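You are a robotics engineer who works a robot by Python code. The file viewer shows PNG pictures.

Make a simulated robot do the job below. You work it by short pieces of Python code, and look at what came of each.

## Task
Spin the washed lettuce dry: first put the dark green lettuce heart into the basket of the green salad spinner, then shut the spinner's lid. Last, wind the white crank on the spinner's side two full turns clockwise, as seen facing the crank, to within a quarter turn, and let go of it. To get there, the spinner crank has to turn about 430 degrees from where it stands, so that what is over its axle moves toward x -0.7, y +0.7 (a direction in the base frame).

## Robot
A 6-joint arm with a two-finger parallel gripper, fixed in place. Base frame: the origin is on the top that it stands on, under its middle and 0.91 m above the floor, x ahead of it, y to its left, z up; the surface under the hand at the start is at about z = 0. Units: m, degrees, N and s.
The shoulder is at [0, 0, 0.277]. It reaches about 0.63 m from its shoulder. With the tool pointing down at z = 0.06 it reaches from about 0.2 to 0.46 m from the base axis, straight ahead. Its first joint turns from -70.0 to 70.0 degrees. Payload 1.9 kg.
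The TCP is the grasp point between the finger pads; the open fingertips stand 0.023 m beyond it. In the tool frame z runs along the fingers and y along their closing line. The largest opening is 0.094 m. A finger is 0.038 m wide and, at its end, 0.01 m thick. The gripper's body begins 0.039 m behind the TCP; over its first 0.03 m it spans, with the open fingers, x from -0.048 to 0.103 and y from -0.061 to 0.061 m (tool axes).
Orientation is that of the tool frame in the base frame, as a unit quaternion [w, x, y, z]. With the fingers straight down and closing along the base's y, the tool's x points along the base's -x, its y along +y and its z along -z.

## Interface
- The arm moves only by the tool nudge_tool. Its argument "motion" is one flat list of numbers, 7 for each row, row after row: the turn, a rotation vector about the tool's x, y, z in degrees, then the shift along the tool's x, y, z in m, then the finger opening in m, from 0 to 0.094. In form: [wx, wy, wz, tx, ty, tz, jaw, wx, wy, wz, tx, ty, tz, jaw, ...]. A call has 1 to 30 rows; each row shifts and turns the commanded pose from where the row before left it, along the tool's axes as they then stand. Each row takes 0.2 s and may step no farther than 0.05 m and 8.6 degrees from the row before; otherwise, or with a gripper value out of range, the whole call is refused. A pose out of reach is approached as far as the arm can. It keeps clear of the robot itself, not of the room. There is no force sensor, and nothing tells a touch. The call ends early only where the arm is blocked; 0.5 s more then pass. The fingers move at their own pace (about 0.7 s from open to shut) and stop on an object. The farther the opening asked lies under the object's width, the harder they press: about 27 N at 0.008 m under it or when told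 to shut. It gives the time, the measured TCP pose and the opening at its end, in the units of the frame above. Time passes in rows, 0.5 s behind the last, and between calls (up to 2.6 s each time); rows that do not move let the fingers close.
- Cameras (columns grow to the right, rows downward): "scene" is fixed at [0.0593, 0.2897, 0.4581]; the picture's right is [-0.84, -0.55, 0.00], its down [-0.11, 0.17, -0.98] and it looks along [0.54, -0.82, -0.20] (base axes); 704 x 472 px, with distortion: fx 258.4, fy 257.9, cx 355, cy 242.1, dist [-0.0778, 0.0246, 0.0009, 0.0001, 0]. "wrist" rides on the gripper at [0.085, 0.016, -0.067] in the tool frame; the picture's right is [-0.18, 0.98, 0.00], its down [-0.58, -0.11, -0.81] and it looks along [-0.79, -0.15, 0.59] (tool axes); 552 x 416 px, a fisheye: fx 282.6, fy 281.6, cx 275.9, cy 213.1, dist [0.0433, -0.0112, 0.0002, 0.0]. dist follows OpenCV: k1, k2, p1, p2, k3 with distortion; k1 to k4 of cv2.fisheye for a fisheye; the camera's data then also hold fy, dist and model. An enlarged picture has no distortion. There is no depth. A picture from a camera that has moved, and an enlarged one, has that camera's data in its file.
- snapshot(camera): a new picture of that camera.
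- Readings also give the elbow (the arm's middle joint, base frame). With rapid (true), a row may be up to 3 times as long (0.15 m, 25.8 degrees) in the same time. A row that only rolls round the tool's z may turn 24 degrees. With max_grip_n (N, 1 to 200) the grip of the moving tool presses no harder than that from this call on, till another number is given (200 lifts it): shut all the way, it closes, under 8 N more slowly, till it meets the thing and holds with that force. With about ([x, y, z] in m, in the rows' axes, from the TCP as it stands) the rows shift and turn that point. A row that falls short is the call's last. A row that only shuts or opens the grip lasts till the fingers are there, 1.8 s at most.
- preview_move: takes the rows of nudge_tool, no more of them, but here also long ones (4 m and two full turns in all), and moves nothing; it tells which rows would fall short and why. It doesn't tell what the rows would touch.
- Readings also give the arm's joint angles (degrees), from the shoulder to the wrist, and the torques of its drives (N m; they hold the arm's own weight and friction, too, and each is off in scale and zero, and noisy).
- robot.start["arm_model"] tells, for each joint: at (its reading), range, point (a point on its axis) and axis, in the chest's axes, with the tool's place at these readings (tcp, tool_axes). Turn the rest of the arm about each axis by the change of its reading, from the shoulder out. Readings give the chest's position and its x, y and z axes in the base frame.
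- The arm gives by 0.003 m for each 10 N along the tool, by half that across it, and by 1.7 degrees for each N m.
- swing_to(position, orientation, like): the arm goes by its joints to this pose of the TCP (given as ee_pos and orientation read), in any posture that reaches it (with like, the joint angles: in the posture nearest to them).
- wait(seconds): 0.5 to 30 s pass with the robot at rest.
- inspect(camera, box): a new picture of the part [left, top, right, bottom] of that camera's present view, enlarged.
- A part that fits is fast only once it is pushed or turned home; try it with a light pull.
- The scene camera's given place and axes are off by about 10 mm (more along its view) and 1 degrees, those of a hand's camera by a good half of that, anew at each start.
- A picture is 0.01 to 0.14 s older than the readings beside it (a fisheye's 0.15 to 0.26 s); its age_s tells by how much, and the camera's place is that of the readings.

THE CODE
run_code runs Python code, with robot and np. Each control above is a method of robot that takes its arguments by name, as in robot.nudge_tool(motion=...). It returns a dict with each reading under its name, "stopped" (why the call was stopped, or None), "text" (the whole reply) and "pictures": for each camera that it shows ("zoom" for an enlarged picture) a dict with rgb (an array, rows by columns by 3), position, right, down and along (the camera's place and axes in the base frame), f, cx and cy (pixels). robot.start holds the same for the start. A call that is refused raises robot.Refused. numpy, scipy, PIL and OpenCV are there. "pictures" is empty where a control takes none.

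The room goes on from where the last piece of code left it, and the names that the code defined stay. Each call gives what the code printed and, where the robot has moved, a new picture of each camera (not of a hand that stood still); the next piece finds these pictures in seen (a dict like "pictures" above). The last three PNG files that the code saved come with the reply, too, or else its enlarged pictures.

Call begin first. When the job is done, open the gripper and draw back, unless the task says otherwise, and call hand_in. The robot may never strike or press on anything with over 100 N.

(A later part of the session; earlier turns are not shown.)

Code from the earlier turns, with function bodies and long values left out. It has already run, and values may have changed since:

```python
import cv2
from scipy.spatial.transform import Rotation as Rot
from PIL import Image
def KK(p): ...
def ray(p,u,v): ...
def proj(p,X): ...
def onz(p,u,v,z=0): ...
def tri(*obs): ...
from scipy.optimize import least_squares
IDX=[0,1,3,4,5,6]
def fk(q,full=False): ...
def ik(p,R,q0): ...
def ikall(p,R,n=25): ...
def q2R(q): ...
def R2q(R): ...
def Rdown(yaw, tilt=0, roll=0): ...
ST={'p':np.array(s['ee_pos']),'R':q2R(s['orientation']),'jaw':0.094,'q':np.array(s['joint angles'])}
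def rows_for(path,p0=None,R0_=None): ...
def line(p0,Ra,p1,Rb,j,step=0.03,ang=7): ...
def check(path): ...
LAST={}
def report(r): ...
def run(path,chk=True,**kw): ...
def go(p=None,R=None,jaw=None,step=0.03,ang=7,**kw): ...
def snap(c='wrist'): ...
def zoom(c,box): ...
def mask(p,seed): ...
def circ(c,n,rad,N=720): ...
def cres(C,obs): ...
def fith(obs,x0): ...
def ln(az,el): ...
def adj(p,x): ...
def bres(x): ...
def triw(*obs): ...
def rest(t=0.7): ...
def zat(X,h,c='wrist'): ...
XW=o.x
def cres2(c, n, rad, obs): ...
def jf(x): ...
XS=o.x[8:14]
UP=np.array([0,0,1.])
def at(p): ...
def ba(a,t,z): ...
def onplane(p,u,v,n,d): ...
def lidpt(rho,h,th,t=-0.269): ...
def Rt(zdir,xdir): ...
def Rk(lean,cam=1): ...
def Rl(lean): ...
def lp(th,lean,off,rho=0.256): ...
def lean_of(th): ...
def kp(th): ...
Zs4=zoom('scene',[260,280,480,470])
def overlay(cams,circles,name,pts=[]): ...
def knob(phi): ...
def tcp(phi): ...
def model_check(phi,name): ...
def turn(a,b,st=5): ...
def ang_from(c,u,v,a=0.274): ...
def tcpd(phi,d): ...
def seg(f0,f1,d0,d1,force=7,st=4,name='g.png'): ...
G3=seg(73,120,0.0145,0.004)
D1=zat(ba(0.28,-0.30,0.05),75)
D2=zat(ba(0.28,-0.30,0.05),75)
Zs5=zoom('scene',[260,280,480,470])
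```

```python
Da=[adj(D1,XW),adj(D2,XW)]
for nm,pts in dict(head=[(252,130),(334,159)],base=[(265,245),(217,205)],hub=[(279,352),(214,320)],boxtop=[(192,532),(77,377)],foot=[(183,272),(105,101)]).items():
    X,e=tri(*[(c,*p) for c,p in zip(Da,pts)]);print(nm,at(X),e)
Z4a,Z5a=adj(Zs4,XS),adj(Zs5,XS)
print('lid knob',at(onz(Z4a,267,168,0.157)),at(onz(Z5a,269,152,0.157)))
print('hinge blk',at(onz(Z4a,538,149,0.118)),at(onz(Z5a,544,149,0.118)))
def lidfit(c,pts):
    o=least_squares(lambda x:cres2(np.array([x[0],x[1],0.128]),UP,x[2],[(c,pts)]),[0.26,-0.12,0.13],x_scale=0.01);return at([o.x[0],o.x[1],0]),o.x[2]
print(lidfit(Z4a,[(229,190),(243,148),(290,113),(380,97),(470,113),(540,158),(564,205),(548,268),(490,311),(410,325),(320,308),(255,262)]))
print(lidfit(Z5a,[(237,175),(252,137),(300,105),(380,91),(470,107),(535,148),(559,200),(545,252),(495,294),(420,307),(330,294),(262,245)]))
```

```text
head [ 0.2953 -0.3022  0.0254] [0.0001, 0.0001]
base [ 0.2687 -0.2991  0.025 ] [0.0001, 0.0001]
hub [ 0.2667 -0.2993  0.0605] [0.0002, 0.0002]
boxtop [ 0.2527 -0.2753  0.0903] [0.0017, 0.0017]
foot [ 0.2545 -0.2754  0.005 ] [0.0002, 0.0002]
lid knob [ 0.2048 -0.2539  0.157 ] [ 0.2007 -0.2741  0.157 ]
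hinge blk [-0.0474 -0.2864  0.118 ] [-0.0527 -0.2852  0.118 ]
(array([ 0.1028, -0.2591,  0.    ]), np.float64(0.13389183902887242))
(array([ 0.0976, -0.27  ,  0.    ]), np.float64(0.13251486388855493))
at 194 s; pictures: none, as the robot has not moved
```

```python
SP=dict(hub=ba(0.2667,-0.2993,0.0603),az=39.0,r=0.035)
def axes():
    a=np.radians(SP['az']);return np.array([np.cos(a),np.sin(a),0]),np.array([-np.sin(a),np.cos(a),0])
def knob(phi):
    Aa,Ta=axes();f=np.radians(phi);return SP['hub']+0.030*Aa+SP['r']*(np.sin(f)*Ta+np.cos(f)*UP)
def RGf(): return Rdown(SP['az']-180,6)
def tcpd(phi,d,y=0): return knob(phi)-RGf()@np.array([-0.003,y,d])
def model_check(phi,name,h=95):
    Aa,Ta=axes();c=zat(knob(phi)-0.012*Aa,h);kb=knob(phi)-0.028*Aa;ca=adj(c,XW)
    im=np.ascontiguousarray(c['rgb']).copy()
    for cc,rad,col in [(kb,0.006,(255,0,0)),(kb+0.034*Aa,0.012,(255,0,0)),(SP['hub'],0.009,(0,0,255))]:
        cv2.polylines(im,[(proj(ca,circ(cc,Aa,rad,60))*16).round().astype(np.int32)],True,col,1,cv2.LINE_AA,4)
    bx=np.array([SP['hub']*[1,1,0]-0.012*Aa+t*Ta+z*UP for t,z in [(-.024,0),(.024,0),(.024,.092),(-.024,.092)]])
    cv2.polylines(im,[(proj(ca,bx)*16).round().astype(np.int32)],True,(255,255,0),1,cv2.LINE_AA,4)
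    Image.fromarray(im).save(name);return c
def jac(q):
    J=[];p0,Ra=fk(q)
    for i in IDX:
        q2=np.array(q,float);q2[i]+=0.1;p1,Rb=fk(q2);J.append(np.r_[(p1-p0),Rot.from_matrix(Rb@Ra.T).as_rotvec()]/np.radians(0.1))
    return np.array(J)
def force(tq0):
    # force that the hand puts on the knob, as (axle, side, up)
    d=(np.array(LAST['r']['joint torques'])-tq0)[IDX];J=jac(ST['q'])[:,:3];w=np.array([1,0.6,1,1.5,1.5,0])
    F=np.linalg.lstsq(J*w[:,None],d*w,rcond=None)[0];Aa,Ta=axes();return np.array([F@Aa,F@Ta,F[2]]).round(1)
print('tool y vs side',RGf()[:,1]@axes()[1])
go(tcpd(180,0.012)-0.07*RGf()[:,2],RGf(),jaw=0.04)
go(tcpd(180,0.012),step=0.012);r=rest();TQ0=np.array(r['joint torques'])
H0=model_check(180,'h0.png')
# jaw 0.04: the +t finger (tool -y) touches when the knob is at tool y=-0.008
for f in (180,186,192,198):
    go(tcpd(f,0.012-0.012*np.radians(f-180),-0.008),step=0.002);rest(0.5);print(f,force(TQ0))
H1=model_check(198,'h1.png')
```

```text
tool y vs side -0.9999999999999998
t 197.3 pos [0.4341 0.0032 0.1075] err [0.0016 0.0001 0.001 ] rot [-0.1  0.1  0.1] grip 0.0582 q [ -1.8  72.1   0.   41.9 -28.2  84.1 119.9] tq [0.12, -8.81, -0.01, -3.07, -0.1, 0.08, -0.04] stopped None
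t 199.4 pos [ 0.4292 -0.0019  0.0369] err [ 0.0024 -0.0004 -0.    ] rot [-0.1  0.2  0.1] grip 0.04 q [ -1.2  81.4   0.   41.  -24.8  73.7 123.8] tq [0.22, -8.75, -0.01, -2.43, 0.06, -0.06, 0.06] stopped None
t 200.1 pos [ 0.4291 -0.0019  0.0368] err [ 0.0023 -0.0004 -0.0001] rot [-0.1  0.2 -0. ] grip 0.04 q [ -1.2  81.4   0.   41.1 -24.8  73.7 123.8] tq [0.07, -9.15, -0.01, -2.72, -0.05, 0.03, 0.01] stopped None
t 201.4 pos [ 0.434  -0.0071  0.0369] err [ 0.0021  0.0006 -0.    ] rot [-0.   0.2 -0. ] grip 0.0402 q [ -0.5  84.    0.   35.1 -26.2  77.9 121.4] tq [1.01, -9.12, -0.01, -3.21, -0.25, -0.03, -0.05] stopped None
t 202.1 pos [ 0.4341 -0.0074  0.037 ] err [0.0022 0.0003 0.0001] rot [-0.1  0.2 -0. ] grip 0.0402 q [ -0.5  83.9   0.   35.1 -26.2  77.8 121.3] tq [0.4, -9.75, -0.03, -2.94, -0.19, -0.16, 0.0] stopped None
180 [ 0.1 -1.1  0.7]
t 202.8 pos [ 0.4353 -0.0101  0.0379] err [0.0012 0.0005 0.002 ] rot [-0.1  0.2 -0. ] grip 0.0399 q [ -0.1  84.9   0.   32.9 -26.7  79.3 120.4] tq [0.83, -8.97, -0.01, -3.13, -0.19, 0.02, -0.04] stopped None
t 203.4 pos [ 0.4353 -0.0101  0.0379] err [0.0012 0.0005 0.002 ] rot [-0.1  0.2 -0. ] grip 0.0399 q [ -0.1  84.9   0.   32.9 -26.8  79.4 120.4] tq [0.27, -9.39, -0.02, -2.74, -0.11, -0.02, -0.01] stopped None
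186 [-0.3 -0.4  0.4]
t 204.2 pos [ 0.437  -0.0135  0.035 ] err [ 0.0008  0.     -0.0002] rot [-0.2  0.3 -0. ] grip 0.04 q [  0.2  86.3   0.   29.8 -27.5  81.5 119.2] tq [0.4, -8.79, -0.03, -3.19, -0.22, -0.05, -0.04] stopped None
t 204.7 pos [ 0.4371 -0.0135  0.035 ] err [ 0.0009  0.     -0.0002] rot [-0.2  0.3 -0. ] grip 0.04 q [  0.2  86.3   0.   29.8 -27.5  81.5 119.1] tq [0.19, -9.56, -0.04, -3.03, -0.12, -0.24, 0.02] stopped None
192 [ 1.1 -1.3 -0.1]
t 205.6 pos [ 0.44   -0.0164  0.0368] err [ 0.0016 -0.      0.0019] rot [-0.1  0.2 -0. ] grip 0.0398 q [  0.6  88.2   0.   25.4 -28.6  84.5 117.4] tq [0.69, -8.85, -0.04, -3.1, -0.17, 0.04, -0.05] stopped None
t 206.1 pos [ 0.4399 -0.0164  0.0367] err [ 0.0015 -0.      0.0018] rot [-0.1  0.2 -0. ] grip 0.0398 q [  0.6  88.2   0.   25.4 -28.6  84.5 117.4] tq [0.22, -9.34, 0.0, -2.76, -0.09, -0.04, 0.0] stopped None
198 [-0.  -0.4  0.2]
at 206 s; pictures: scene, wrist, h0.png, h1.png
```

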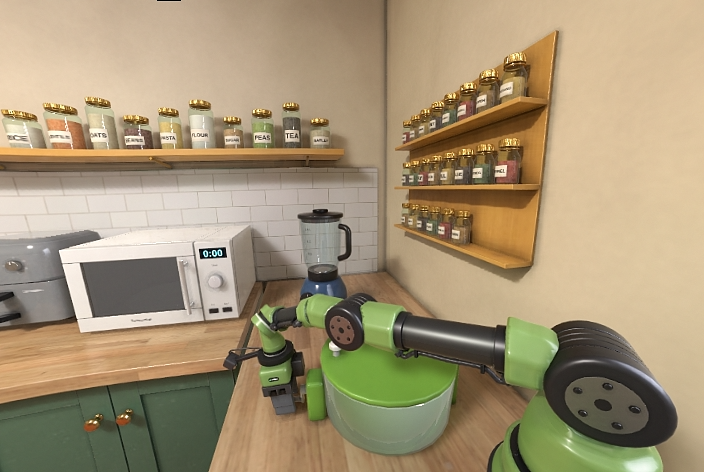

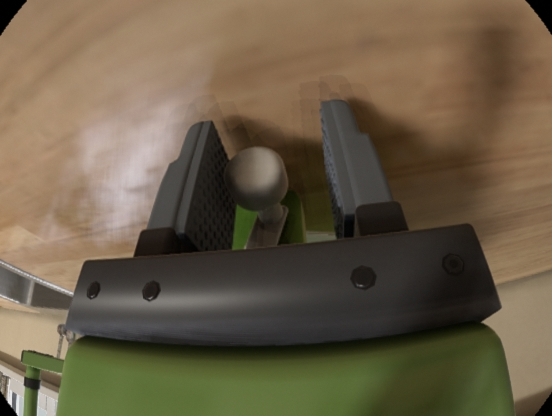

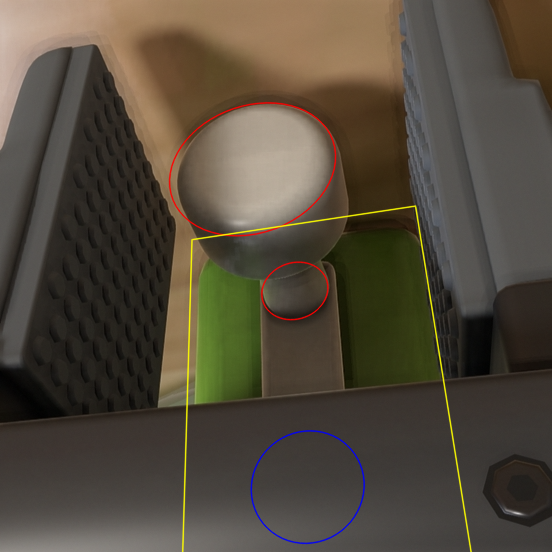

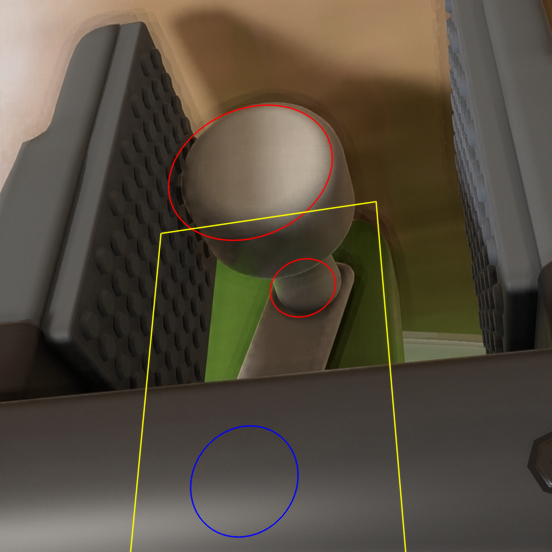

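```python
def pose(phi,rho,d,y):
    Aa,Ta=axes();R=Rot.from_rotvec(-Aa*np.radians(rho)).as_matrix()@RGf()
    return knob(phi)-R@np.array([-0.003,y,d]),R
def push(a,b,jaw,n):
    a=np.array(a,float);b=np.array(b,float)
    return [(*pose(*(a+(b-a)*k/n)),jaw) for k in range(1,n+1)]
P1=push((198,0,0.0082,-0.008),(243,40,0.012,-0.008),0.04,15)
P2=push((243,40,0.012,-0.008),(295,52,0.007,-0.008),0.04,17)
w,jm,qs=check(P1+P2);print(w,jm);print(qs[::4].round(0))
lo=[]
for p,R,j in P1+P2:
    pts=[np.array([x,y,0.023]) for x in(-.019,.019) for y in (-.03,.03)]+[np.array([x,y,-0.039]) for x in(-.048,.103) for y in (-.061,.061)]
    zz=[(p+R@q_)[2] for q_ in pts];lo.append((min(zz[:4]),min(zz[4:])))
print(np.array(lo).min(0))
run(P1);rest();print(force(TQ0))
H2=model_check(243,'h2.png')
Image.fromarray(zoom('scene',[225,330,365,470])['rgb']).save('sc.png')
```

```text
0.038528964212469936 8.884650851787953
[[  0.  84.   0.  34. -28.  76. 123.]
 [ -3.  78.   0.  50. -34.  59. 140.]
 [ -6.  74.   0.  60. -48.  50. 160.]
 [ -8.  75.   0.  60. -62.  53. 172.]
 [-10.  77.   0.  55. -68.  59. 172.]
 [-10.  78.   0.  53. -71.  62. 172.]
 [-11.  78.   0.  51. -74.  65. 172.]
 [-12.  79.   0.  49. -77.  69. 172.]]
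[0.0098 0.0407]
NOT RUN: ik 0.020589997157626643 jump 8.884650851787953
[[  0.  84.   0.  34. -28.  76. 123.]
 [ -1.  82.   0.  39. -29.  71. 127.]
 [ -1.  81.   0.  43. -30.  67. 131.]
 [ -2.  79.   0.  47. -32.  63. 135.]
 [ -3.  78.   0.  50. -34.  59. 140.]
 [ -3.  77.   0.  53. -37.  57. 145.]
 [ -4.  76.   0.  55. -41.  54. 150.]
 [ -5.  75.   0.  57. -44.  52. 155.]
 [ -6.  74.   0.  60. -48.  50. 160.]
 [ -6.  74.   0.  61. -53.  49. 165.]
 [ -7.  73.   0.  63. -58.  48. 171.]
 [ -8.  74.   0.  62. -60.  50. 172.]
 [ -8.  75.   0.  60. -62.  53. 172.]
 [ -9.  76.   0.  58. -64.  55. 172.]
 [-10.  77.   0.  56. -67.  58. 172.]]
Traceback (most recent call last):
  File "code53", line 15, in <module>
    run(P1);rest();print(force(TQ0))
    ~~~^^^^
  File "code4", line 26, in run
    print('NOT RUN: ik',w,'jump',jm);print(qs.round(0));raise RuntimeError('ik')
                                                        ^^^^^^^^^^^^^^^^^^^^^^^^
RuntimeError: ik
at 206 s; pictures: none, as the robot has not moved
```

```python
def pose(phi,rho,d,y,lean=6,yaw=0):
    Aa,Ta=axes();R=Rot.from_rotvec(-Aa*np.radians(rho)).as_matrix()@Rdown(SP['az']-180+yaw,lean)
    return knob(phi)-R@np.array([-0.003,y,d]),R
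for phi in (240,270,295):
  for lean in (6,14,22):
    q=ST['q'];o=[]
    for rho in (20,30,40,50):
        q,e=ik(*pose(phi,rho,0.009,-0.008,lean),q);o.append((rho,int(q[3]),int(q[4]),int(q[5]),int(q[6]),round(e,3)))
    print(phi,lean,o)
for phi in (280,295,320,350):
    q=ST['q'];o=[]
    for rho in (0,-10,-20):
        q,e=ik(*pose(phi,rho,0.005,0.035,6),q);o.append((rho,int(q[3]),int(q[6]),round(e,3)))
    print(phi,o)
for phi in (400,430,455):
  for lean in (6,14,22):
    q=ST['q'];o=[]
    for rho in (15,25,35):
        q,e=ik(*pose(phi,rho,0.009,0.008,lean),q);o.append((rho,int(q[3]),int(q[6]),round(e,3)))
    print(phi,lean,o)
```

```text
240 6 [(20, 54, -42, 55, 149, 0.0), (30, 62, -58, 48, 170, 0.0), (40, 54, -66, 57, 171, 0.021), (50, 41, -77, 70, 171, 0.037)]
240 14 [(20, 35, -48, 76, 139, 0.0), (30, 47, -58, 66, 158, 0.0), (40, 51, -70, 66, 171, 0.004), (50, 39, -80, 77, 171, 0.018)]
240 22 [(20, 12, -58, 98, 126, 0.01), (30, 12, -65, 96, 135, 0.001), (40, 2, -76, 101, 138, 0.004), (50, 2, -85, 100, 147, 0.007)]
270 6 [(20, 53, -41, 57, 146, 0.0), (30, 63, -57, 50, 167, 0.0), (40, 58, -67, 57, 171, 0.018), (50, 46, -77, 69, 171, 0.036)]
270 14 [(20, 34, -48, 79, 137, 0.0), (30, 48, -58, 68, 156, 0.0), (40, 54, -70, 66, 171, 0.001), (50, 43, -80, 76, 171, 0.017)]
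270 22 [(20, 12, -59, 100, 124, 0.01), (30, 12, -66, 98, 133, 0.001), (40, 2, -77, 103, 135, 0.005), (50, 2, -85, 102, 144, 0.009)]
295 6 [(20, 56, -41, 58, 146, 0.0), (30, 65, -56, 51, 166, 0.0), (40, 61, -66, 57, 171, 0.017), (50, 50, -76, 68, 171, 0.036)]
295 14 [(20, 38, -48, 78, 137, 0.0), (30, 50, -58, 68, 155, 0.0), (40, 57, -70, 66, 171, 0.001), (50, 47, -79, 76, 171, 0.017)]
295 22 [(20, 12, -60, 103, 122, 0.007), (30, 2, -70, 107, 124, 0.001), (40, 2, -78, 106, 133, 0.008), (50, 2, -86, 105, 141, 0.012)]
280 [(0, 47, 123, 0.0), (-10, 24, 107, 0.0), (-20, 12, 96, 0.014)]
295 [(0, 49, 123, 0.0), (-10, 28, 108, 0.0), (-20, 12, 95, 0.012)]
320 [(0, 53, 125, 0.0), (-10, 37, 110, 0.0), (-20, 12, 94, 0.007)]
350 [(0, 60, 128, 0.0), (-10, 47, 114, 0.0), (-20, 24, 99, 0.0)]
400 6 [(15, 73, 153, 0.0), (25, 78, 171, 0.002), (35, 71, 171, 0.026)]
400 14 [(15, 61, 147, 0.0), (25, 67, 163, 0.0), (35, 66, 171, 0.01)]
400 22 [(15, 45, 138, 0.0), (25, 53, 153, 0.0), (35, 58, 167, 0.0)]
430 6 [(15, 75, 157, 0.0), (25, 77, 171, 0.008), (35, 69, 171, 0.031)]
430 14 [(15, 63, 151, 0.0), (25, 69, 167, 0.0), (35, 64, 171, 0.015)]
430 22 [(15, 48, 142, 0.0), (25, 55, 157, 0.0), (35, 58, 170, 0.0)]
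455 6 [(15, 74, 159, 0.0), (25, 75, 171, 0.01), (35, 66, 171, 0.033)]
455 14 [(15, 62, 153, 0.0), (25, 68, 169, 0.0), (35, 61, 171, 0.017)]
455 22 [(15, 47, 144, 0.0), (25, 53, 158, 0.0), (35, 57, 171, 0.0)]
at 206 s; pictures: none, as the robot has not moved
```

```python
P1=push((198,0,0.0082,-0.008,6),(235,35,0.012,-0.008,14),0.04,15)
P2=push((235,35,0.012,-0.008,14),(280,35,0.005,-0.008,14),0.04,15)
w,jm,qs=check(P1+P2);print(w,jm);print(qs[::4].round(0))
def lows(P):
    lo=[]
    for p,R,j in P:
        pts=[np.array([x,y,0.023]) for x in(-.019,.019) for y in (-j/2-.01,j/2+.01)]+[np.array([x,y,-0.039]) for x in(-.048,.103) for y in (-.061,.061)]
        zz=[(p+R@q_)[2] for q_ in pts];lo.append((min(zz[:4]),min(zz[4:])))
    return np.array(lo).min(0)
print(lows(P1+P2))
run(P1);rest()
H2=model_check(235,'h2.png')
Image.fromarray(zoom('scene',[225,330,365,470])['rgb']).save('sc.png')
```

```text
3.892689284195736e-08 6.462834041198512
[[ -0.  85.   0.  32. -29.  78. 122.]
 [ -3.  81.   0.  42. -36.  68. 135.]
 [ -6.  79.   0.  48. -47.  64. 149.]
 [ -9.  79.   0.  51. -59.  64. 162.]
 [-10.  79.   0.  52. -65.  65. 167.]
 [ -9.  78.   0.  51. -65.  66. 166.]
 [ -9.  78.   0.  52. -64.  66. 165.]
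 [ -9.  77.   0.  52. -64.  66. 165.]]
[0.0093 0.0294]
t 209.6 pos [ 0.4488 -0.0227  0.0556] err [0.0025 0.0003 0.0018] rot [ 0.2 -0.1  0.2] grip 0.0404 q [-10.   79.    0.   52.2 -64.7  64.6 167.8] tq [0.4, -10.14, -0.06, -2.85, -0.71, -0.12, 0.06] stopped None
t 210.4 pos [ 0.4489 -0.0227  0.0558] err [0.0026 0.0003 0.002 ] rot [ 0.2 -0.1  0.2] grip 0.0398 q [-10.   78.9   0.   52.2 -64.7  64.6 167.8] tq [0.09, -8.78, -0.04, -2.73, -0.43, 0.04, 0.01] stopped None
at 210 s; pictures: scene, wrist, h2.png, sc.png
```

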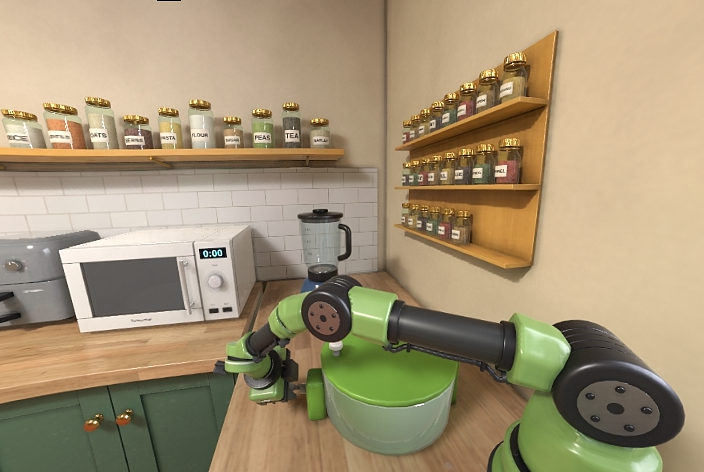

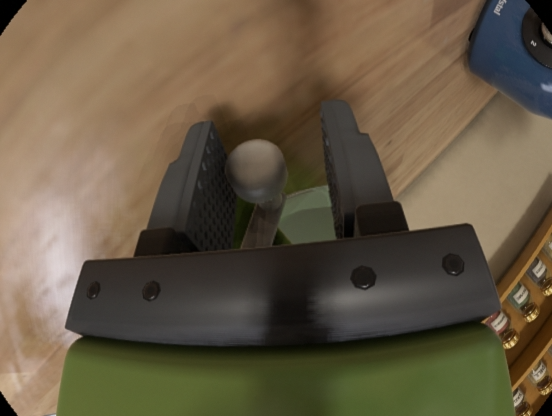

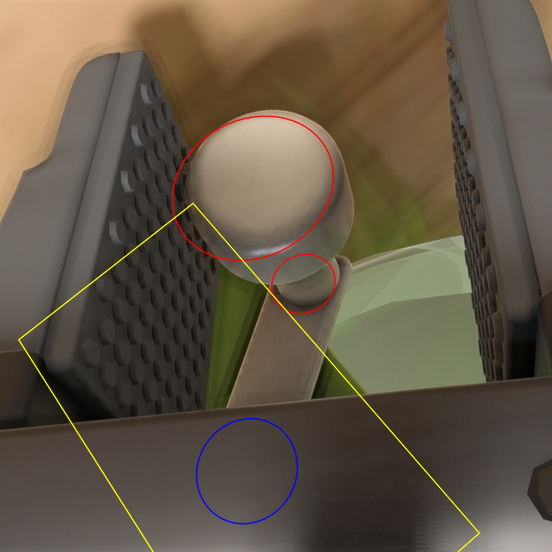

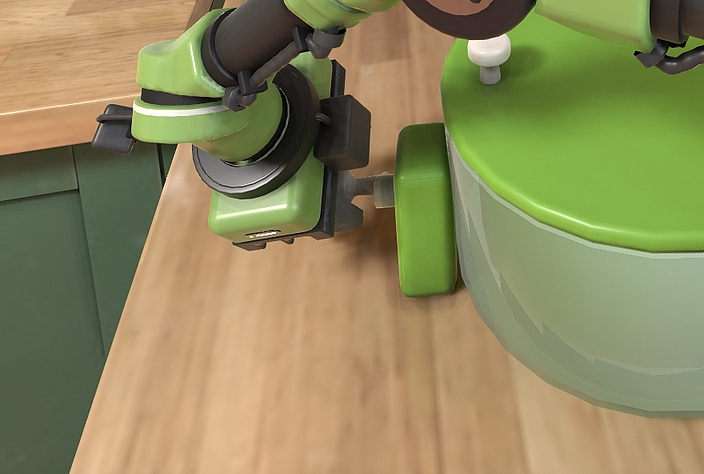

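```python
run(P2[:9]);rest(0.5);run(P2[9:]);rest()
H3=model_check(280,'h3.png')
Image.fromarray(zoom('scene',[225,330,365,470])['rgb']).save('sc.png')
```

```text
t 212.6 pos [ 0.4515 -0.029   0.0657] err [0.0008 0.0011 0.0001] rot [ 0.2 -0.1  0.2] grip 0.0403 q [ -9.   77.7   0.   51.4 -64.2  65.6 165. ] tq [0.96, -9.93, -0.01, -3.16, -0.6, 0.13, -0.05] stopped None
t 213.2 pos [ 0.4515 -0.0291  0.0658] err [0.0008 0.001  0.0002] rot [ 0.2 -0.1  0.2] grip 0.0403 q [ -9.   77.7   0.   51.3 -64.2  65.7 164.9] tq [0.59, -9.65, -0.05, -3.0, -0.74, -0.04, 0.0] stopped None
t 214.9 pos [ 0.4517 -0.0322  0.0752] err [ 0.0006 -0.0006  0.0009] rot [ 0.2 -0.1  0.2] grip 0.0403 q [ -8.8  76.1   0.   52.4 -64.1  65.9 164.3] tq [0.35, -10.27, -0.01, -2.87, -0.67, 0.02, -0.05] stopped None
t 215.7 pos [ 0.4517 -0.0322  0.0755] err [ 0.0006 -0.0006  0.0012] rot [ 0.2 -0.1  0.2] grip 0.0403 q [ -8.8  76.1   0.   52.4 -64.1  65.9 164.3] tq [0.3, -9.77, -0.03, -3.08, -0.67, -0.05, 0.01] stopped None
at 216 s; pictures: scene, wrist, h3.png, sc.png
```

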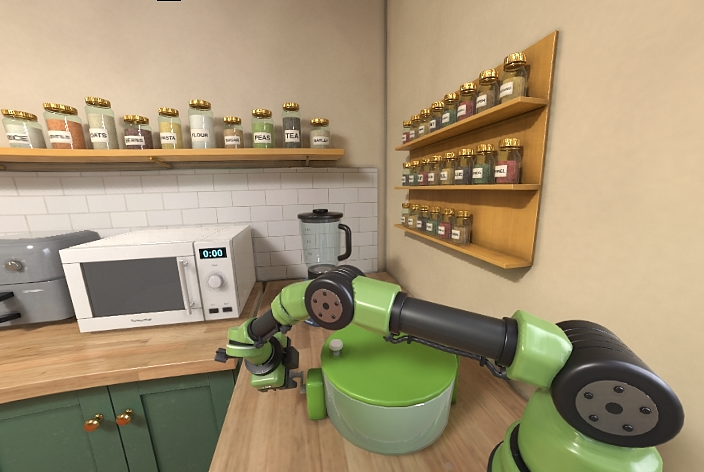

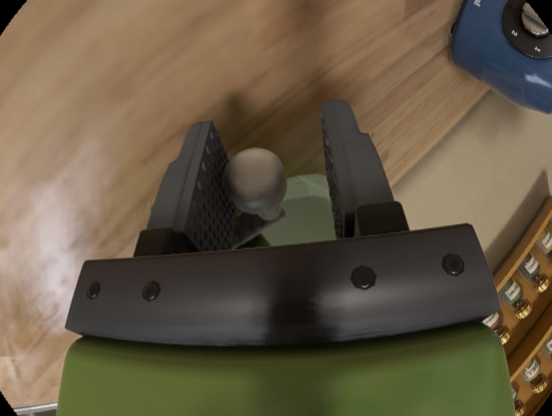

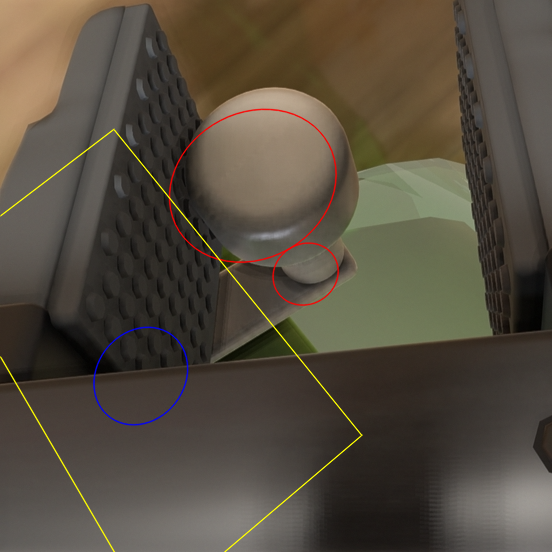

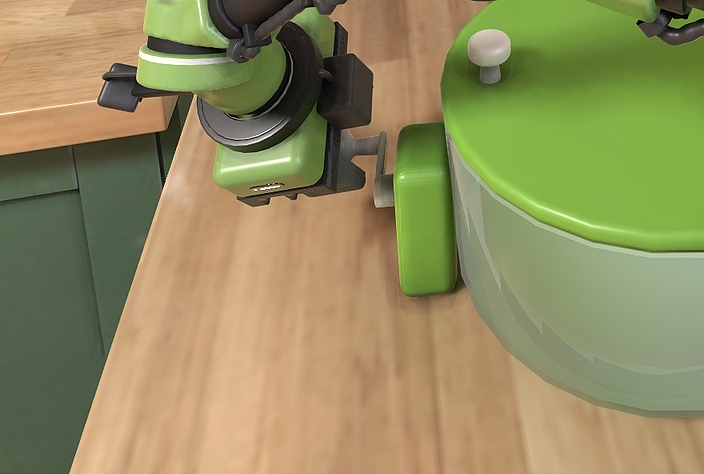

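```python
T1=push((280,35,0.005,-0.008,14),(277,35,0.005,0.0,14),0.04,2)+[(*pose(277,35,0.005,0.0,14),0.06)]*2
T1+=push((277,35,0.005,0.0,14),(277,12,0.0,0.004,8),0.06,6)
T1+=[(*pose(277,12,0.0,0.004,8),0.09)]*3+push((277,12,0.0,0.004,8),(277,-8,-0.005,0.027,5),0.09,8)
P3=push((277,-8,-0.005,0.027,5),(280,-8,-0.002,0.033,5),0.09,4)+push((280,-8,-0.002,0.033,5),(315,-8,0.009,0.033,5),0.09,12)
w,jm,qs=check(T1+P3);print(w,jm,qs[:,3].min(),lows(T1+P3))
run(T1);rest()
H4=model_check(277,'h4.png')
```

```text
6.725265231360367e-09 5.899017712028666 26.722190483513902 [0.023  0.0435]
t 220.8 pos [ 0.4306 -0.0087  0.063 ] err [ 0.0005 -0.0005 -0.0001] rot [-0.2 -0.2  0.2] grip 0.0901 q [  2.1  84.    0.   27.3 -25.1  92.7 110. ] tq [0.1, -9.6, -0.01, -2.61, 0.17, 0.02, 0.0] stopped None
t 221.5 pos [ 0.4305 -0.0085  0.063 ] err [ 0.0004 -0.0003 -0.0001] rot [-0.2 -0.2  0.2] grip 0.0901 q [  2.1  84.    0.   27.4 -25.   92.6 110.1] tq [0.07, -9.18, 0.0, -2.81, 0.06, 0.11, 0.01] stopped None
at 222 s; pictures: scene, wrist, h4.png
```

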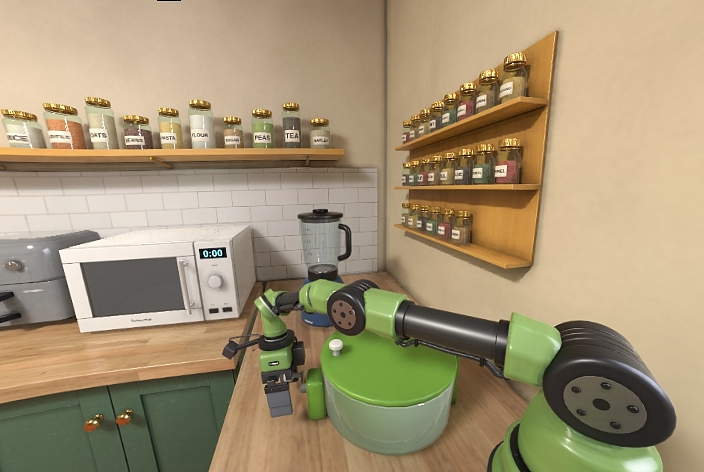

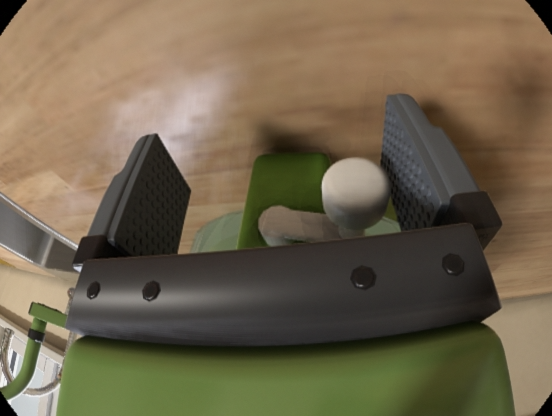

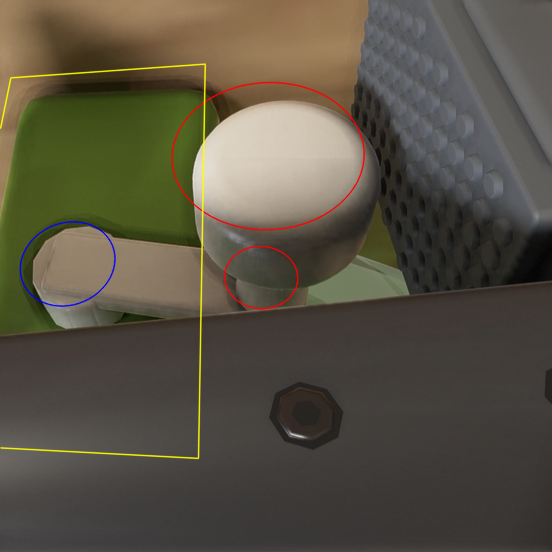

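```python
SP['hub']=SP['hub']-0.002*axes()[1]
P3=push((279,-8,-0.004,0.027,5),(281,-8,-0.002,0.033,5),0.09,4)+push((281,-8,-0.002,0.033,5),(315,-8,0.008,0.033,5),0.09,14)
run(P3);rest()
H5=model_check(315,'h5.png')
Image.fromarray(zoom('scene',[225,330,365,470])['rgb']).save('sc.png')
```

```text
t 225.5 pos [0.4249 0.0009 0.098 ] err [ 0.0016 -0.001   0.0007] rot [-0.2 -0.2  0.2] grip 0.0901 q [  0.9  74.6   0.   39.3 -23.5  89.3 112.3] tq [-0.12, -9.43, -0.04, -2.94, 0.13, 0.33, -0.03] stopped None
t 226.2 pos [0.4249 0.0008 0.0982] err [ 0.0016 -0.0011  0.0009] rot [-0.2 -0.2  0.2] grip 0.0901 q [  1.   74.6   0.   39.3 -23.5  89.4 112.3] tq [0.07, -9.18, -0.01, -2.75, 0.06, 0.1, 0.02] stopped None
at 226 s; pictures: scene, wrist, h5.png, sc.png
```

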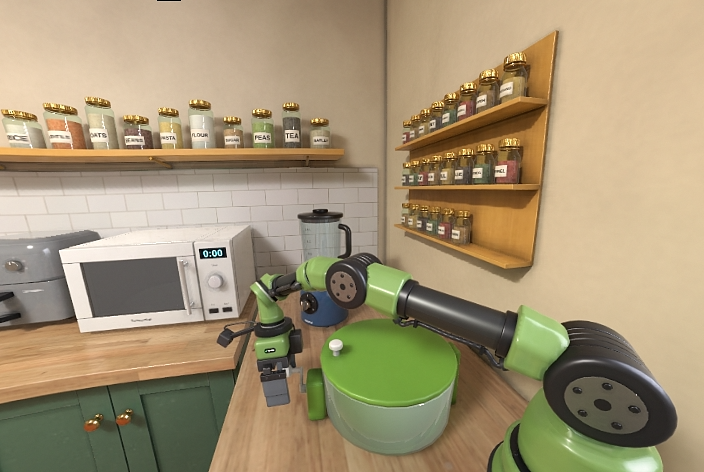

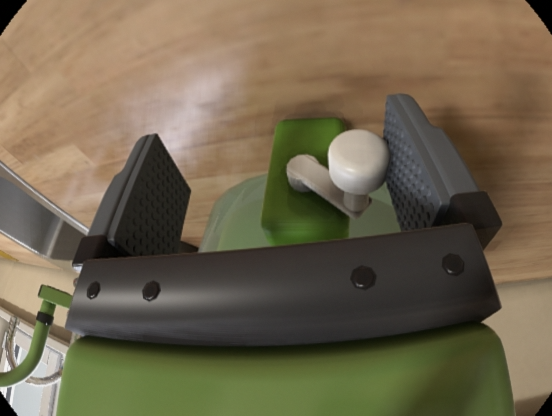

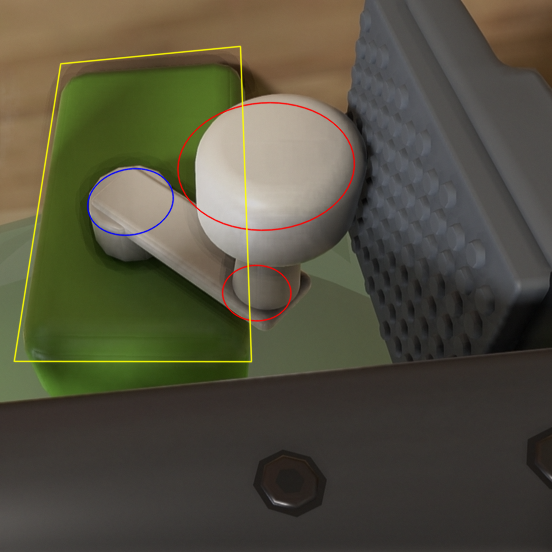

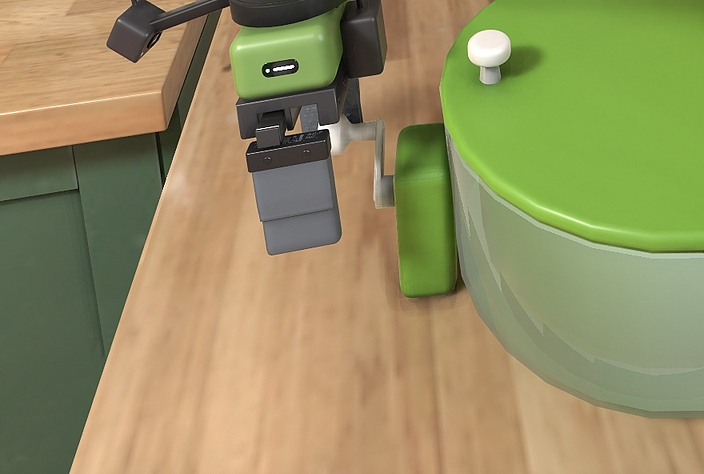

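```python
T2=push((315,-8,0.008,0.033,5),(312,-8,0.008,0.026,5),0.09,2)+push((312,-8,0.008,0.026,5),(312,-8,-0.005,0.0,5),0.09,5)+[(*pose(312,-8,-0.005,0.0,5),0.04)]*4
P4=push((312,-8,-0.005,0.0,5),(313,-8,-0.005,0.008,5),0.04,4)+push((313,-8,-0.005,0.008,5),(367,0,0.006,0.008,6),0.04,18)+push((367,0,0.006,0.008,6),(400,18,0.008,0.008,13),0.04,11)
P5=push((400,18,0.008,0.008,13),(454,27,0.005,0.008,17),0.04,18)
w,jm,qs=check(T2+P4+P5);print(w,jm,qs[:,3].min(),qs[:,6].max(),lows(T2+P4+P5))
run(T2);run(P4[:22]);rest(0.5);H6=model_check(367,'h6.png');run(P4[22:]);rest()
H7=model_check(400,'h7.png')
Image.fromarray(zoom('scene',[225,330,365,470])['rgb']).save('sc.png')
```

```text
0.03614726877565022 9.00988038641877 2.0000000000000004 129.39998051637826 [0.0195 0.0364]
NOT RUN: ik 0.0064140440390638796 jump 9.00988038641877
[[  1.  76.   0.  37. -24.  91. 111.]
 [  2.  78.   0.  33. -25.  94. 110.]
 [  2.  80.   0.  28. -27.  97. 109.]
 [  3.  84.   0.  21. -29. 101. 106.]
 [  3.  88.   0.  12. -32. 108. 103.]
 [  4.  88.   0.  12. -31. 106. 103.]
 [  4.  89.   0.  12. -31. 105. 103.]
 [  4.  89.   0.  12. -31. 105. 103.]
 [  4.  89.   0.  12. -31. 105. 103.]
 [  4.  89.   0.  12. -31. 105. 103.]
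 [  4.  89.   0.  12. -31. 105. 103.]]
Traceback (most recent call last):
  File "code59", line 5, in <module>
    run(T2);run(P4[:22]);rest(0.5);H6=model_check(367,'h6.png');run(P4[22:]);rest()
    ~~~^^^^
  File "code4", line 26, in run
    print('NOT RUN: ik',w,'jump',jm);print(qs.round(0));raise RuntimeError('ik')
                                                        ^^^^^^^^^^^^^^^^^^^^^^^^
RuntimeError: ik
at 226 s; pictures: none, as the robot has not moved
```

```python
T2=push((315,-8,0.008,0.033,5),(312,-8,0.008,0.027,5),0.09,2)+push((312,-8,0.008,0.027,5),(312,-8,-0.005,0.027,5),0.09,4)
P4=push((312,-8,-0.005,0.027,5),(313,-8,-0.005,0.033,5),0.09,3)+push((313,-8,-0.005,0.033,5),(370,0,0.0065,0.033,6),0.09,19)
T3=push((370,0,0.0065,0.033,6),(370,8,0.003,0.0,8),0.09,7)+[(*pose(370,8,0.003,0.0,8),0.04)]*4
P4b=push((370,8,0.003,0.0,8),(370,8,0.003,0.008,8),0.04,3)+push((370,8,0.003,0.008,8),(400,18,0.007,0.008,13),0.04,10)
P5=push((400,18,0.007,0.008,13),(454,27,0.005,0.008,17),0.04,18)
w,jm,qs=check(T2+P4+T3+P4b+P5);print(w,jm,qs[:,3].min(),qs[:,6].max(),lows(T2+P4+T3+P4b+P5))
run(T2+P4);rest(0.6);H6=model_check(370,'h6.png')
Image.fromarray(zoom('scene',[225,330,365,470])['rgb']).save('sc.png')
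```

```text
5.101694906271208e-07 2.9360569756922033 34.158263561082364 168.3637643586929 [0.0195 0.0364]
t 232.2 pos [0.4054 0.0274 0.1016] err [0.0024 0.0005 0.0007] rot [ 0.2 -0.3  0.1] grip 0.0902 q [ -5.1  63.7   0.   62.8 -22.6  68.4 129.5] tq [-0.59, -8.91, -0.01, -2.33, 0.02, -0.02, 0.04] stopped None
t 232.9 pos [0.4053 0.0275 0.1016] err [0.0023 0.0006 0.0007] rot [ 0.2 -0.3  0.1] grip 0.0902 q [ -5.1  63.7   0.   62.8 -22.6  68.4 129.5] tq [-0.44, -8.3, -0.01, -2.5, 0.14, 0.11, 0.0] stopped None
at 233 s; pictures: scene, wrist, h6.png, sc.png
```

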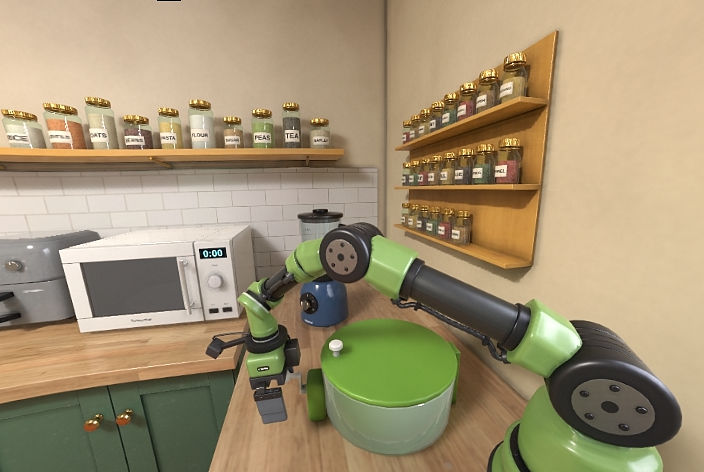

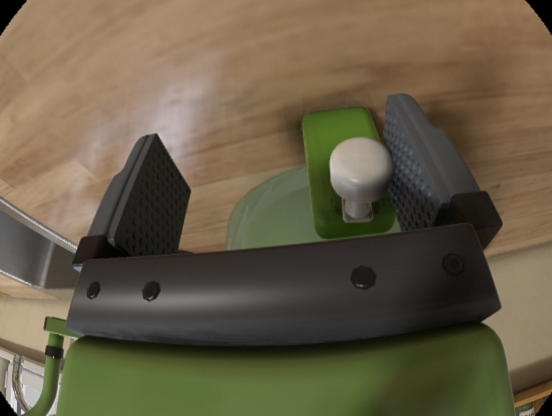

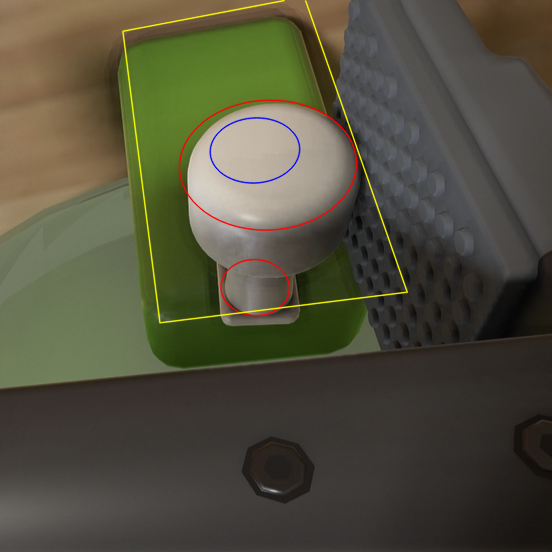

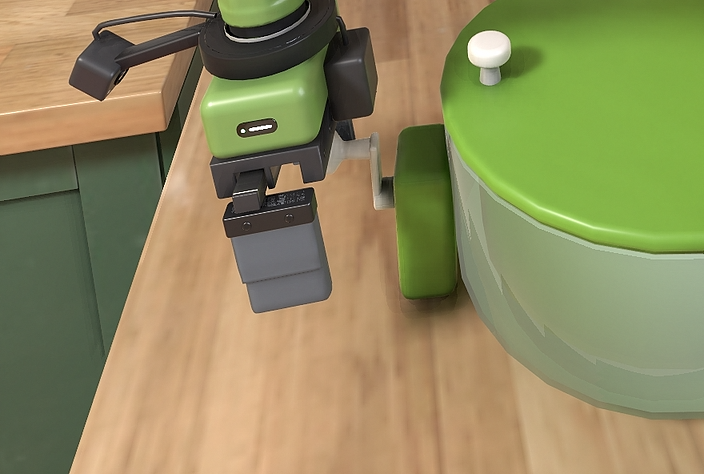

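```python
SP['hub']=SP['hub']+0.002*axes()[1]
T3=push((366,0,0.0065,0.032,6),(366,8,0.003,0.0,8),0.09,7)+[(*pose(366,8,0.003,0.0,8),0.04)]*4
P4b=push((366,8,0.003,0.0,8),(366,8,0.003,0.008,8),0.04,3)+push((366,8,0.003,0.008,8),(400,18,0.008,0.008,13),0.04,13)
P5=push((400,18,0.008,0.008,13),(454,27,0.005,0.008,17),0.04,20)
run(T3+P4b);rest(0.6);H7=model_check(400,'h7.png')
run(P5);rest();H8=model_check(454,'h8.png')
Image.fromarray(zoom('scene',[225,330,365,470])['rgb']).save('sc.png')
```

```text
t 242.2 pos [0.4085 0.023  0.091 ] err [ 0.0016 -0.0009 -0.0004] rot [-0.   0.   0.4] grip 0.04 q [-12.   65.7   0.   65.1 -44.4  65.7 153.1] tq [-0.46, -7.93, -0.02, -2.52, -0.27, 0.11, 0.06] stopped None
t 242.9 pos [0.4084 0.0231 0.0909] err [ 0.0015 -0.0008 -0.0005] rot [-0.   0.1  0.5] grip 0.0401 q [-12.1  65.7   0.   65.1 -44.4  65.7 153.1] tq [-0.06, -8.25, 0.0, -2.35, -0.14, 0.06, 0.02] stopped None
t 247.3 pos [0.4003 0.0327 0.0583] err [0.001  0.0001 0.0006] rot [-0.1 -0.1  0.5] grip 0.0401 q [-16.9  72.3   0.   64.4 -56.   66.3 168.6] tq [-0.51, -7.75, -0.01, -2.21, -0.24, 0.36, 0.09] stopped None
t 248.0 pos [0.4002 0.0327 0.0583] err [0.0009 0.0001 0.0006] rot [-0.1 -0.1  0.5] grip 0.0401 q [-16.9  72.3   0.   64.4 -56.1  66.4 168.6] tq [0.0, -8.25, -0.04, -1.99, -0.14, 0.28, 0.05] stopped None
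at 248 s; pictures: scene, wrist, h7.png, h8.png, sc.png
```

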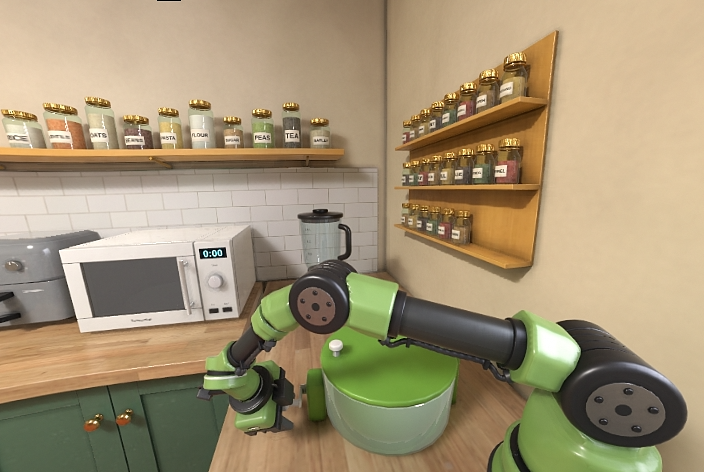

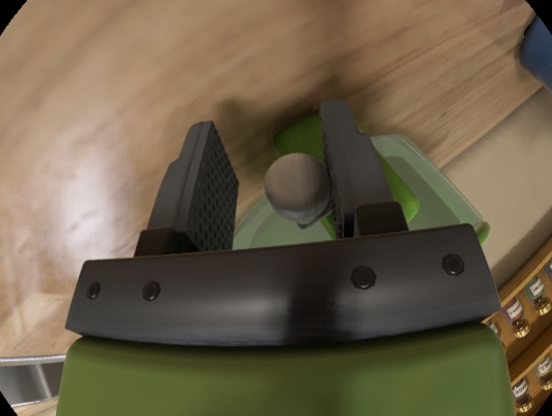

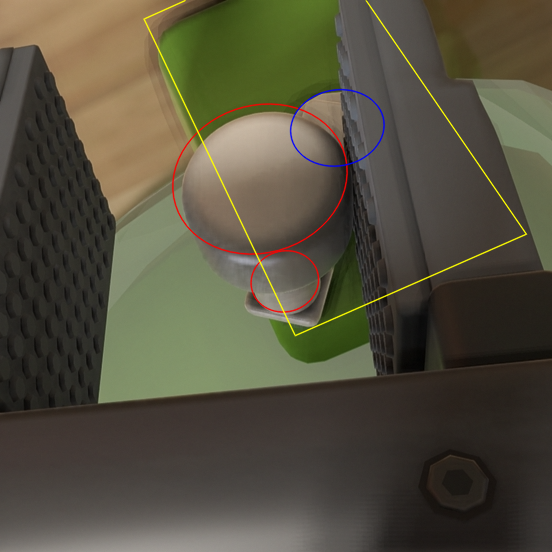

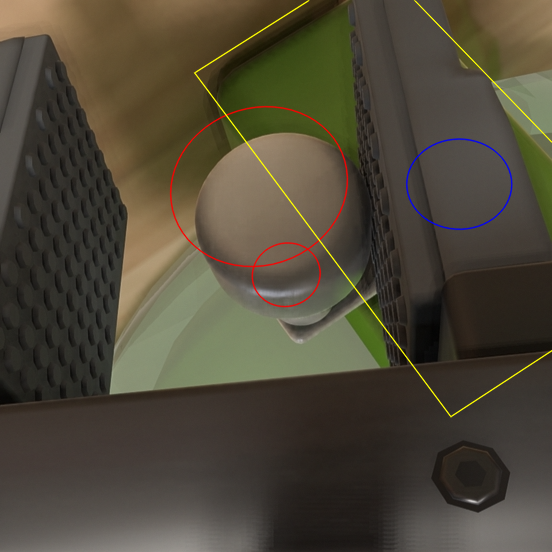

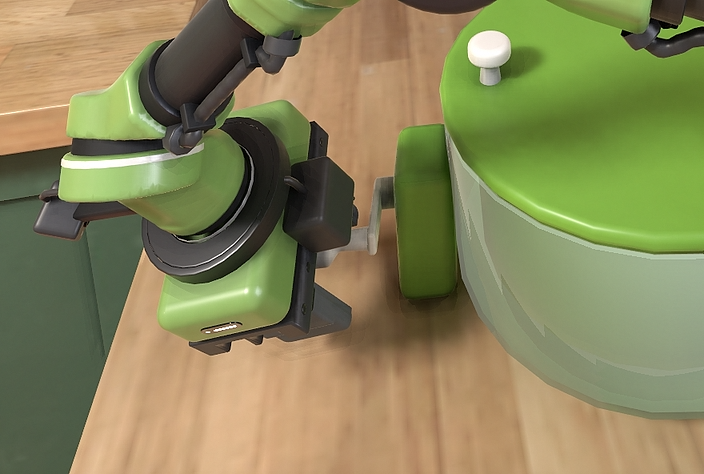

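```python
P6=push((454,27,0.005,0.008,17),(464,27,0.002,0.0085,17),0.04,5)
print(lows(P6));run(P6);rest(0.6)
H9=model_check(455,'h9.png')
run(push((464,27,0.002,0.0085,17),(456,27,0.004,0.0,17),0.04,3))
go(ST['p']-0.06*ST['R'][:,2],step=0.01)
go(ba(0.315,-0.28,0.145),Rdown(-140),jaw=0.094);rest(1.0)
E1=model_check(450,'e1.png',75)
go(ba(0.29,-0.24,0.14),Rdown(-65));rest()
E2=model_check(450,'e2.png',75)
```

```text
[0.0107 0.0276]
t 249.6 pos [0.3996 0.0303 0.0497] err [-0.0002 -0.0003  0.0008] rot [-0.1 -0.1  0.5] grip 0.0395 q [-16.7  73.9   0.   63.4 -56.2  65.7 169.2] tq [0.06, -8.81, -0.01, -2.0, -0.33, 0.03, 0.07] stopped None
t 250.2 pos [0.3995 0.0302 0.0496] err [-0.0003 -0.0004  0.0007] rot [-0.1 -0.1  0.5] grip 0.0395 q [-16.7  73.9   0.   63.5 -56.2  65.6 169.3] tq [0.09, -8.58, -0.01, -2.28, -0.32, 0.12, 0.02] stopped None
t 251.4 pos [0.4044 0.0247 0.0603] err [ 0.0005 -0.0018  0.001 ] rot [-0.1 -0.1  0.5] grip 0.0395 q [-15.9  72.7   0.   63.  -56.2  66.9 167. ] tq [0.48, -8.68, -0.06, -2.59, -0.37, 0.19, -0.02] stopped None
t 253.2 pos [0.4029 0.0573 0.1118] err [ 0.0017 -0.0004  0.0014] rot [-0.1 -0.1  0.5] grip 0.0395 q [-20.2  65.8   0.   62.5 -55.6  76.4 161.8] tq [0.18, -8.93, -0.02, -2.32, -0.38, -0.03, 0.07] stopped None
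t 254.7 pos [0.4211 0.024  0.1465] err [ 0.0004 -0.0007  0.0015] rot [-0.   0.   0.5] grip 0.0938 q [ -3.3  58.7   0.   60.2 -20.   71.8 122.9] tq [0.36, -8.17, -0.02, -3.11, 0.09, 0.05, -0.04] stopped None
t 255.7 pos [0.421  0.0241 0.1464] err [ 0.0003 -0.0006  0.0014] rot [-0.1 -0.   0.5] grip 0.0938 q [ -3.4  58.7   0.   60.2 -20.   71.8 123. ] tq [0.07, -8.59, -0.01, -2.85, 0.03, -0.01, 0.01] stopped None
t 258.5 pos [0.3749 0.0341 0.1407] err [ 0.0001 -0.0013  0.0007] rot [-0.1 -0.4  0.3] grip 0.0938 q [ -5.3  49.1   0.   83.7 -14.6  54.7  55.6] tq [0.22, -7.16, -0.01, -2.74, 0.03, 0.08, -0.03] stopped None
t 259.2 pos [0.3751 0.034  0.1406] err [ 0.0003 -0.0014  0.0006] rot [-0.1 -0.2  0.2] grip 0.0938 q [ -5.3  49.1   0.   83.6 -14.6  54.8  55.7] tq [0.06, -7.63, 0.0, -2.49, 0.04, -0.02, 0.03] stopped None
at 259 s; pictures: scene, wrist, h9.png, e1.png, e2.png
```

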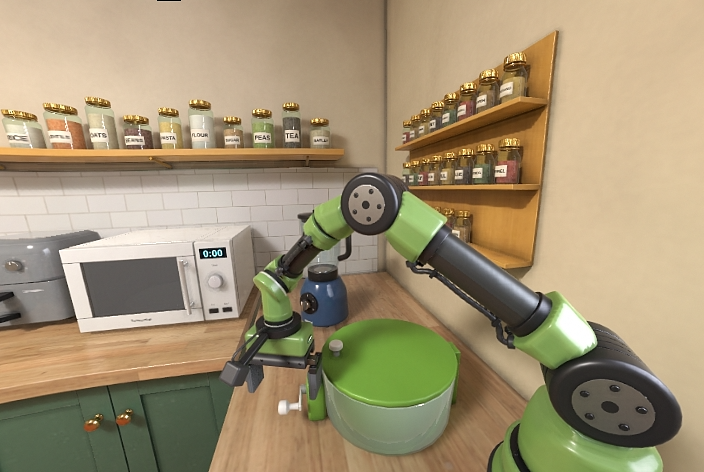

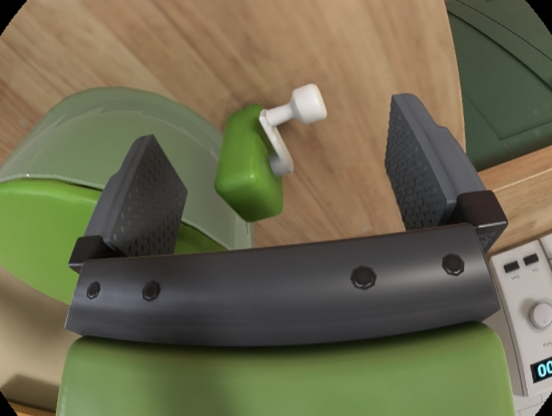

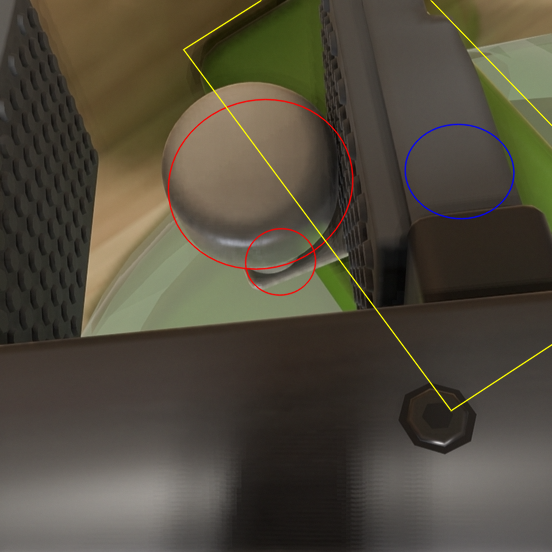

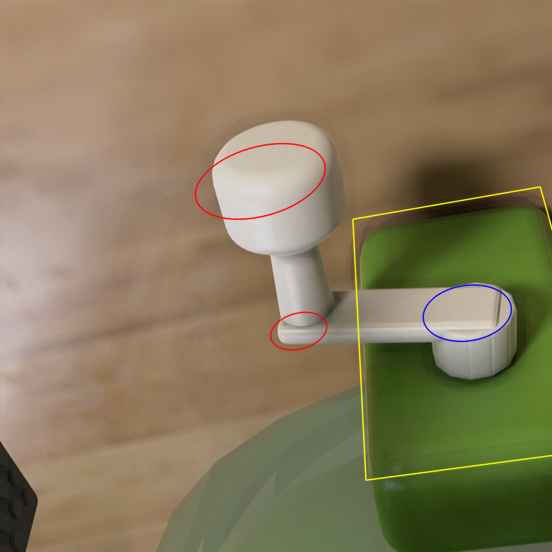

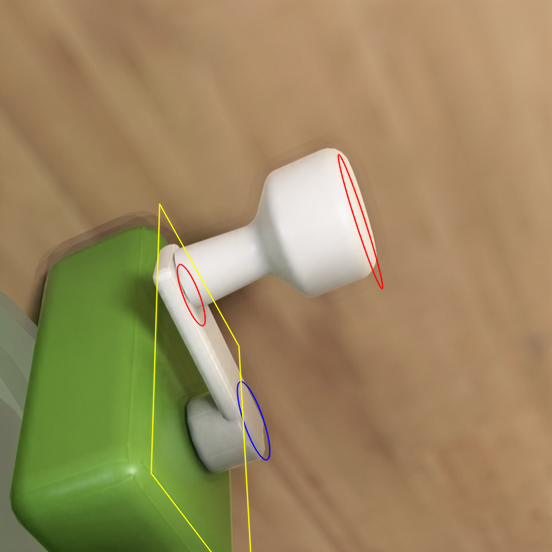

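```python
Ea=[adj(E1,XW),adj(E2,XW)]
Xb2,e1=tri((Ea[0],307,307),(Ea[1],190,277));Xh2,e2=tri((Ea[0],473,312),(Ea[1],248,424))
Aa,Ta=axes();d=Xb2-Xh2;ph=np.degrees(np.arctan2(d@Ta,d[2]));print(at(Xb2),at(Xh2),e1,e2,'angle',ph,'turned',360+ph-18.4)
go(ba(0.30,-0.22,0.30),Rdown(-90))
go((0.30,0.12,0.36),Rdown(-110,-5));rest(3)
Zf=zoom('scene',[260,280,480,470]);Zfa=adj(Zf,XS)
Zf2=zat(ba(0.15,-0.28,0.08),120)
```

```text
[ 0.2711 -0.2663  0.0515] [ 0.2647 -0.3007  0.0587] [0.0, 0.0] [0.0003, 0.0003] angle 101.60938104882723 turned 443.20938104882725
t 261.1 pos [0.3671 0.0568 0.3004] err [-0.0006  0.0002  0.0004] rot [0.1 0.1 0.2] grip 0.0938 q [ -8.7  35.2   0.   63.4 -29.8  97.7  68.7] tq [-0.34, -6.8, -0.04, -3.27, -0.03, 0.05, 0.03] stopped None
t 262.6 pos [0.2991 0.1184 0.3606] err [-0.0009 -0.0016  0.0006] rot [ 0. -0. -0.] grip 0.0938 q [-19.6  19.6   0.   73.  -27.6 101.5  97.8] tq [-0.38, -5.32, 0.0, -3.23, 0.02, 0.04, 0.04] stopped None
t 265.6 pos [0.2995 0.1189 0.3607] err [-0.0005 -0.0011  0.0007] rot [0.  0.1 0.1] grip 0.0938 q [-19.7  19.7   0.   72.8 -27.6 101.7  97.7] tq [0.05, -5.78, -0.04, -3.09, 0.09, -0.03, 0.02] stopped None
at 266 s; pictures: scene, wrist, 366_zoom.png, 368_zoom.png
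```

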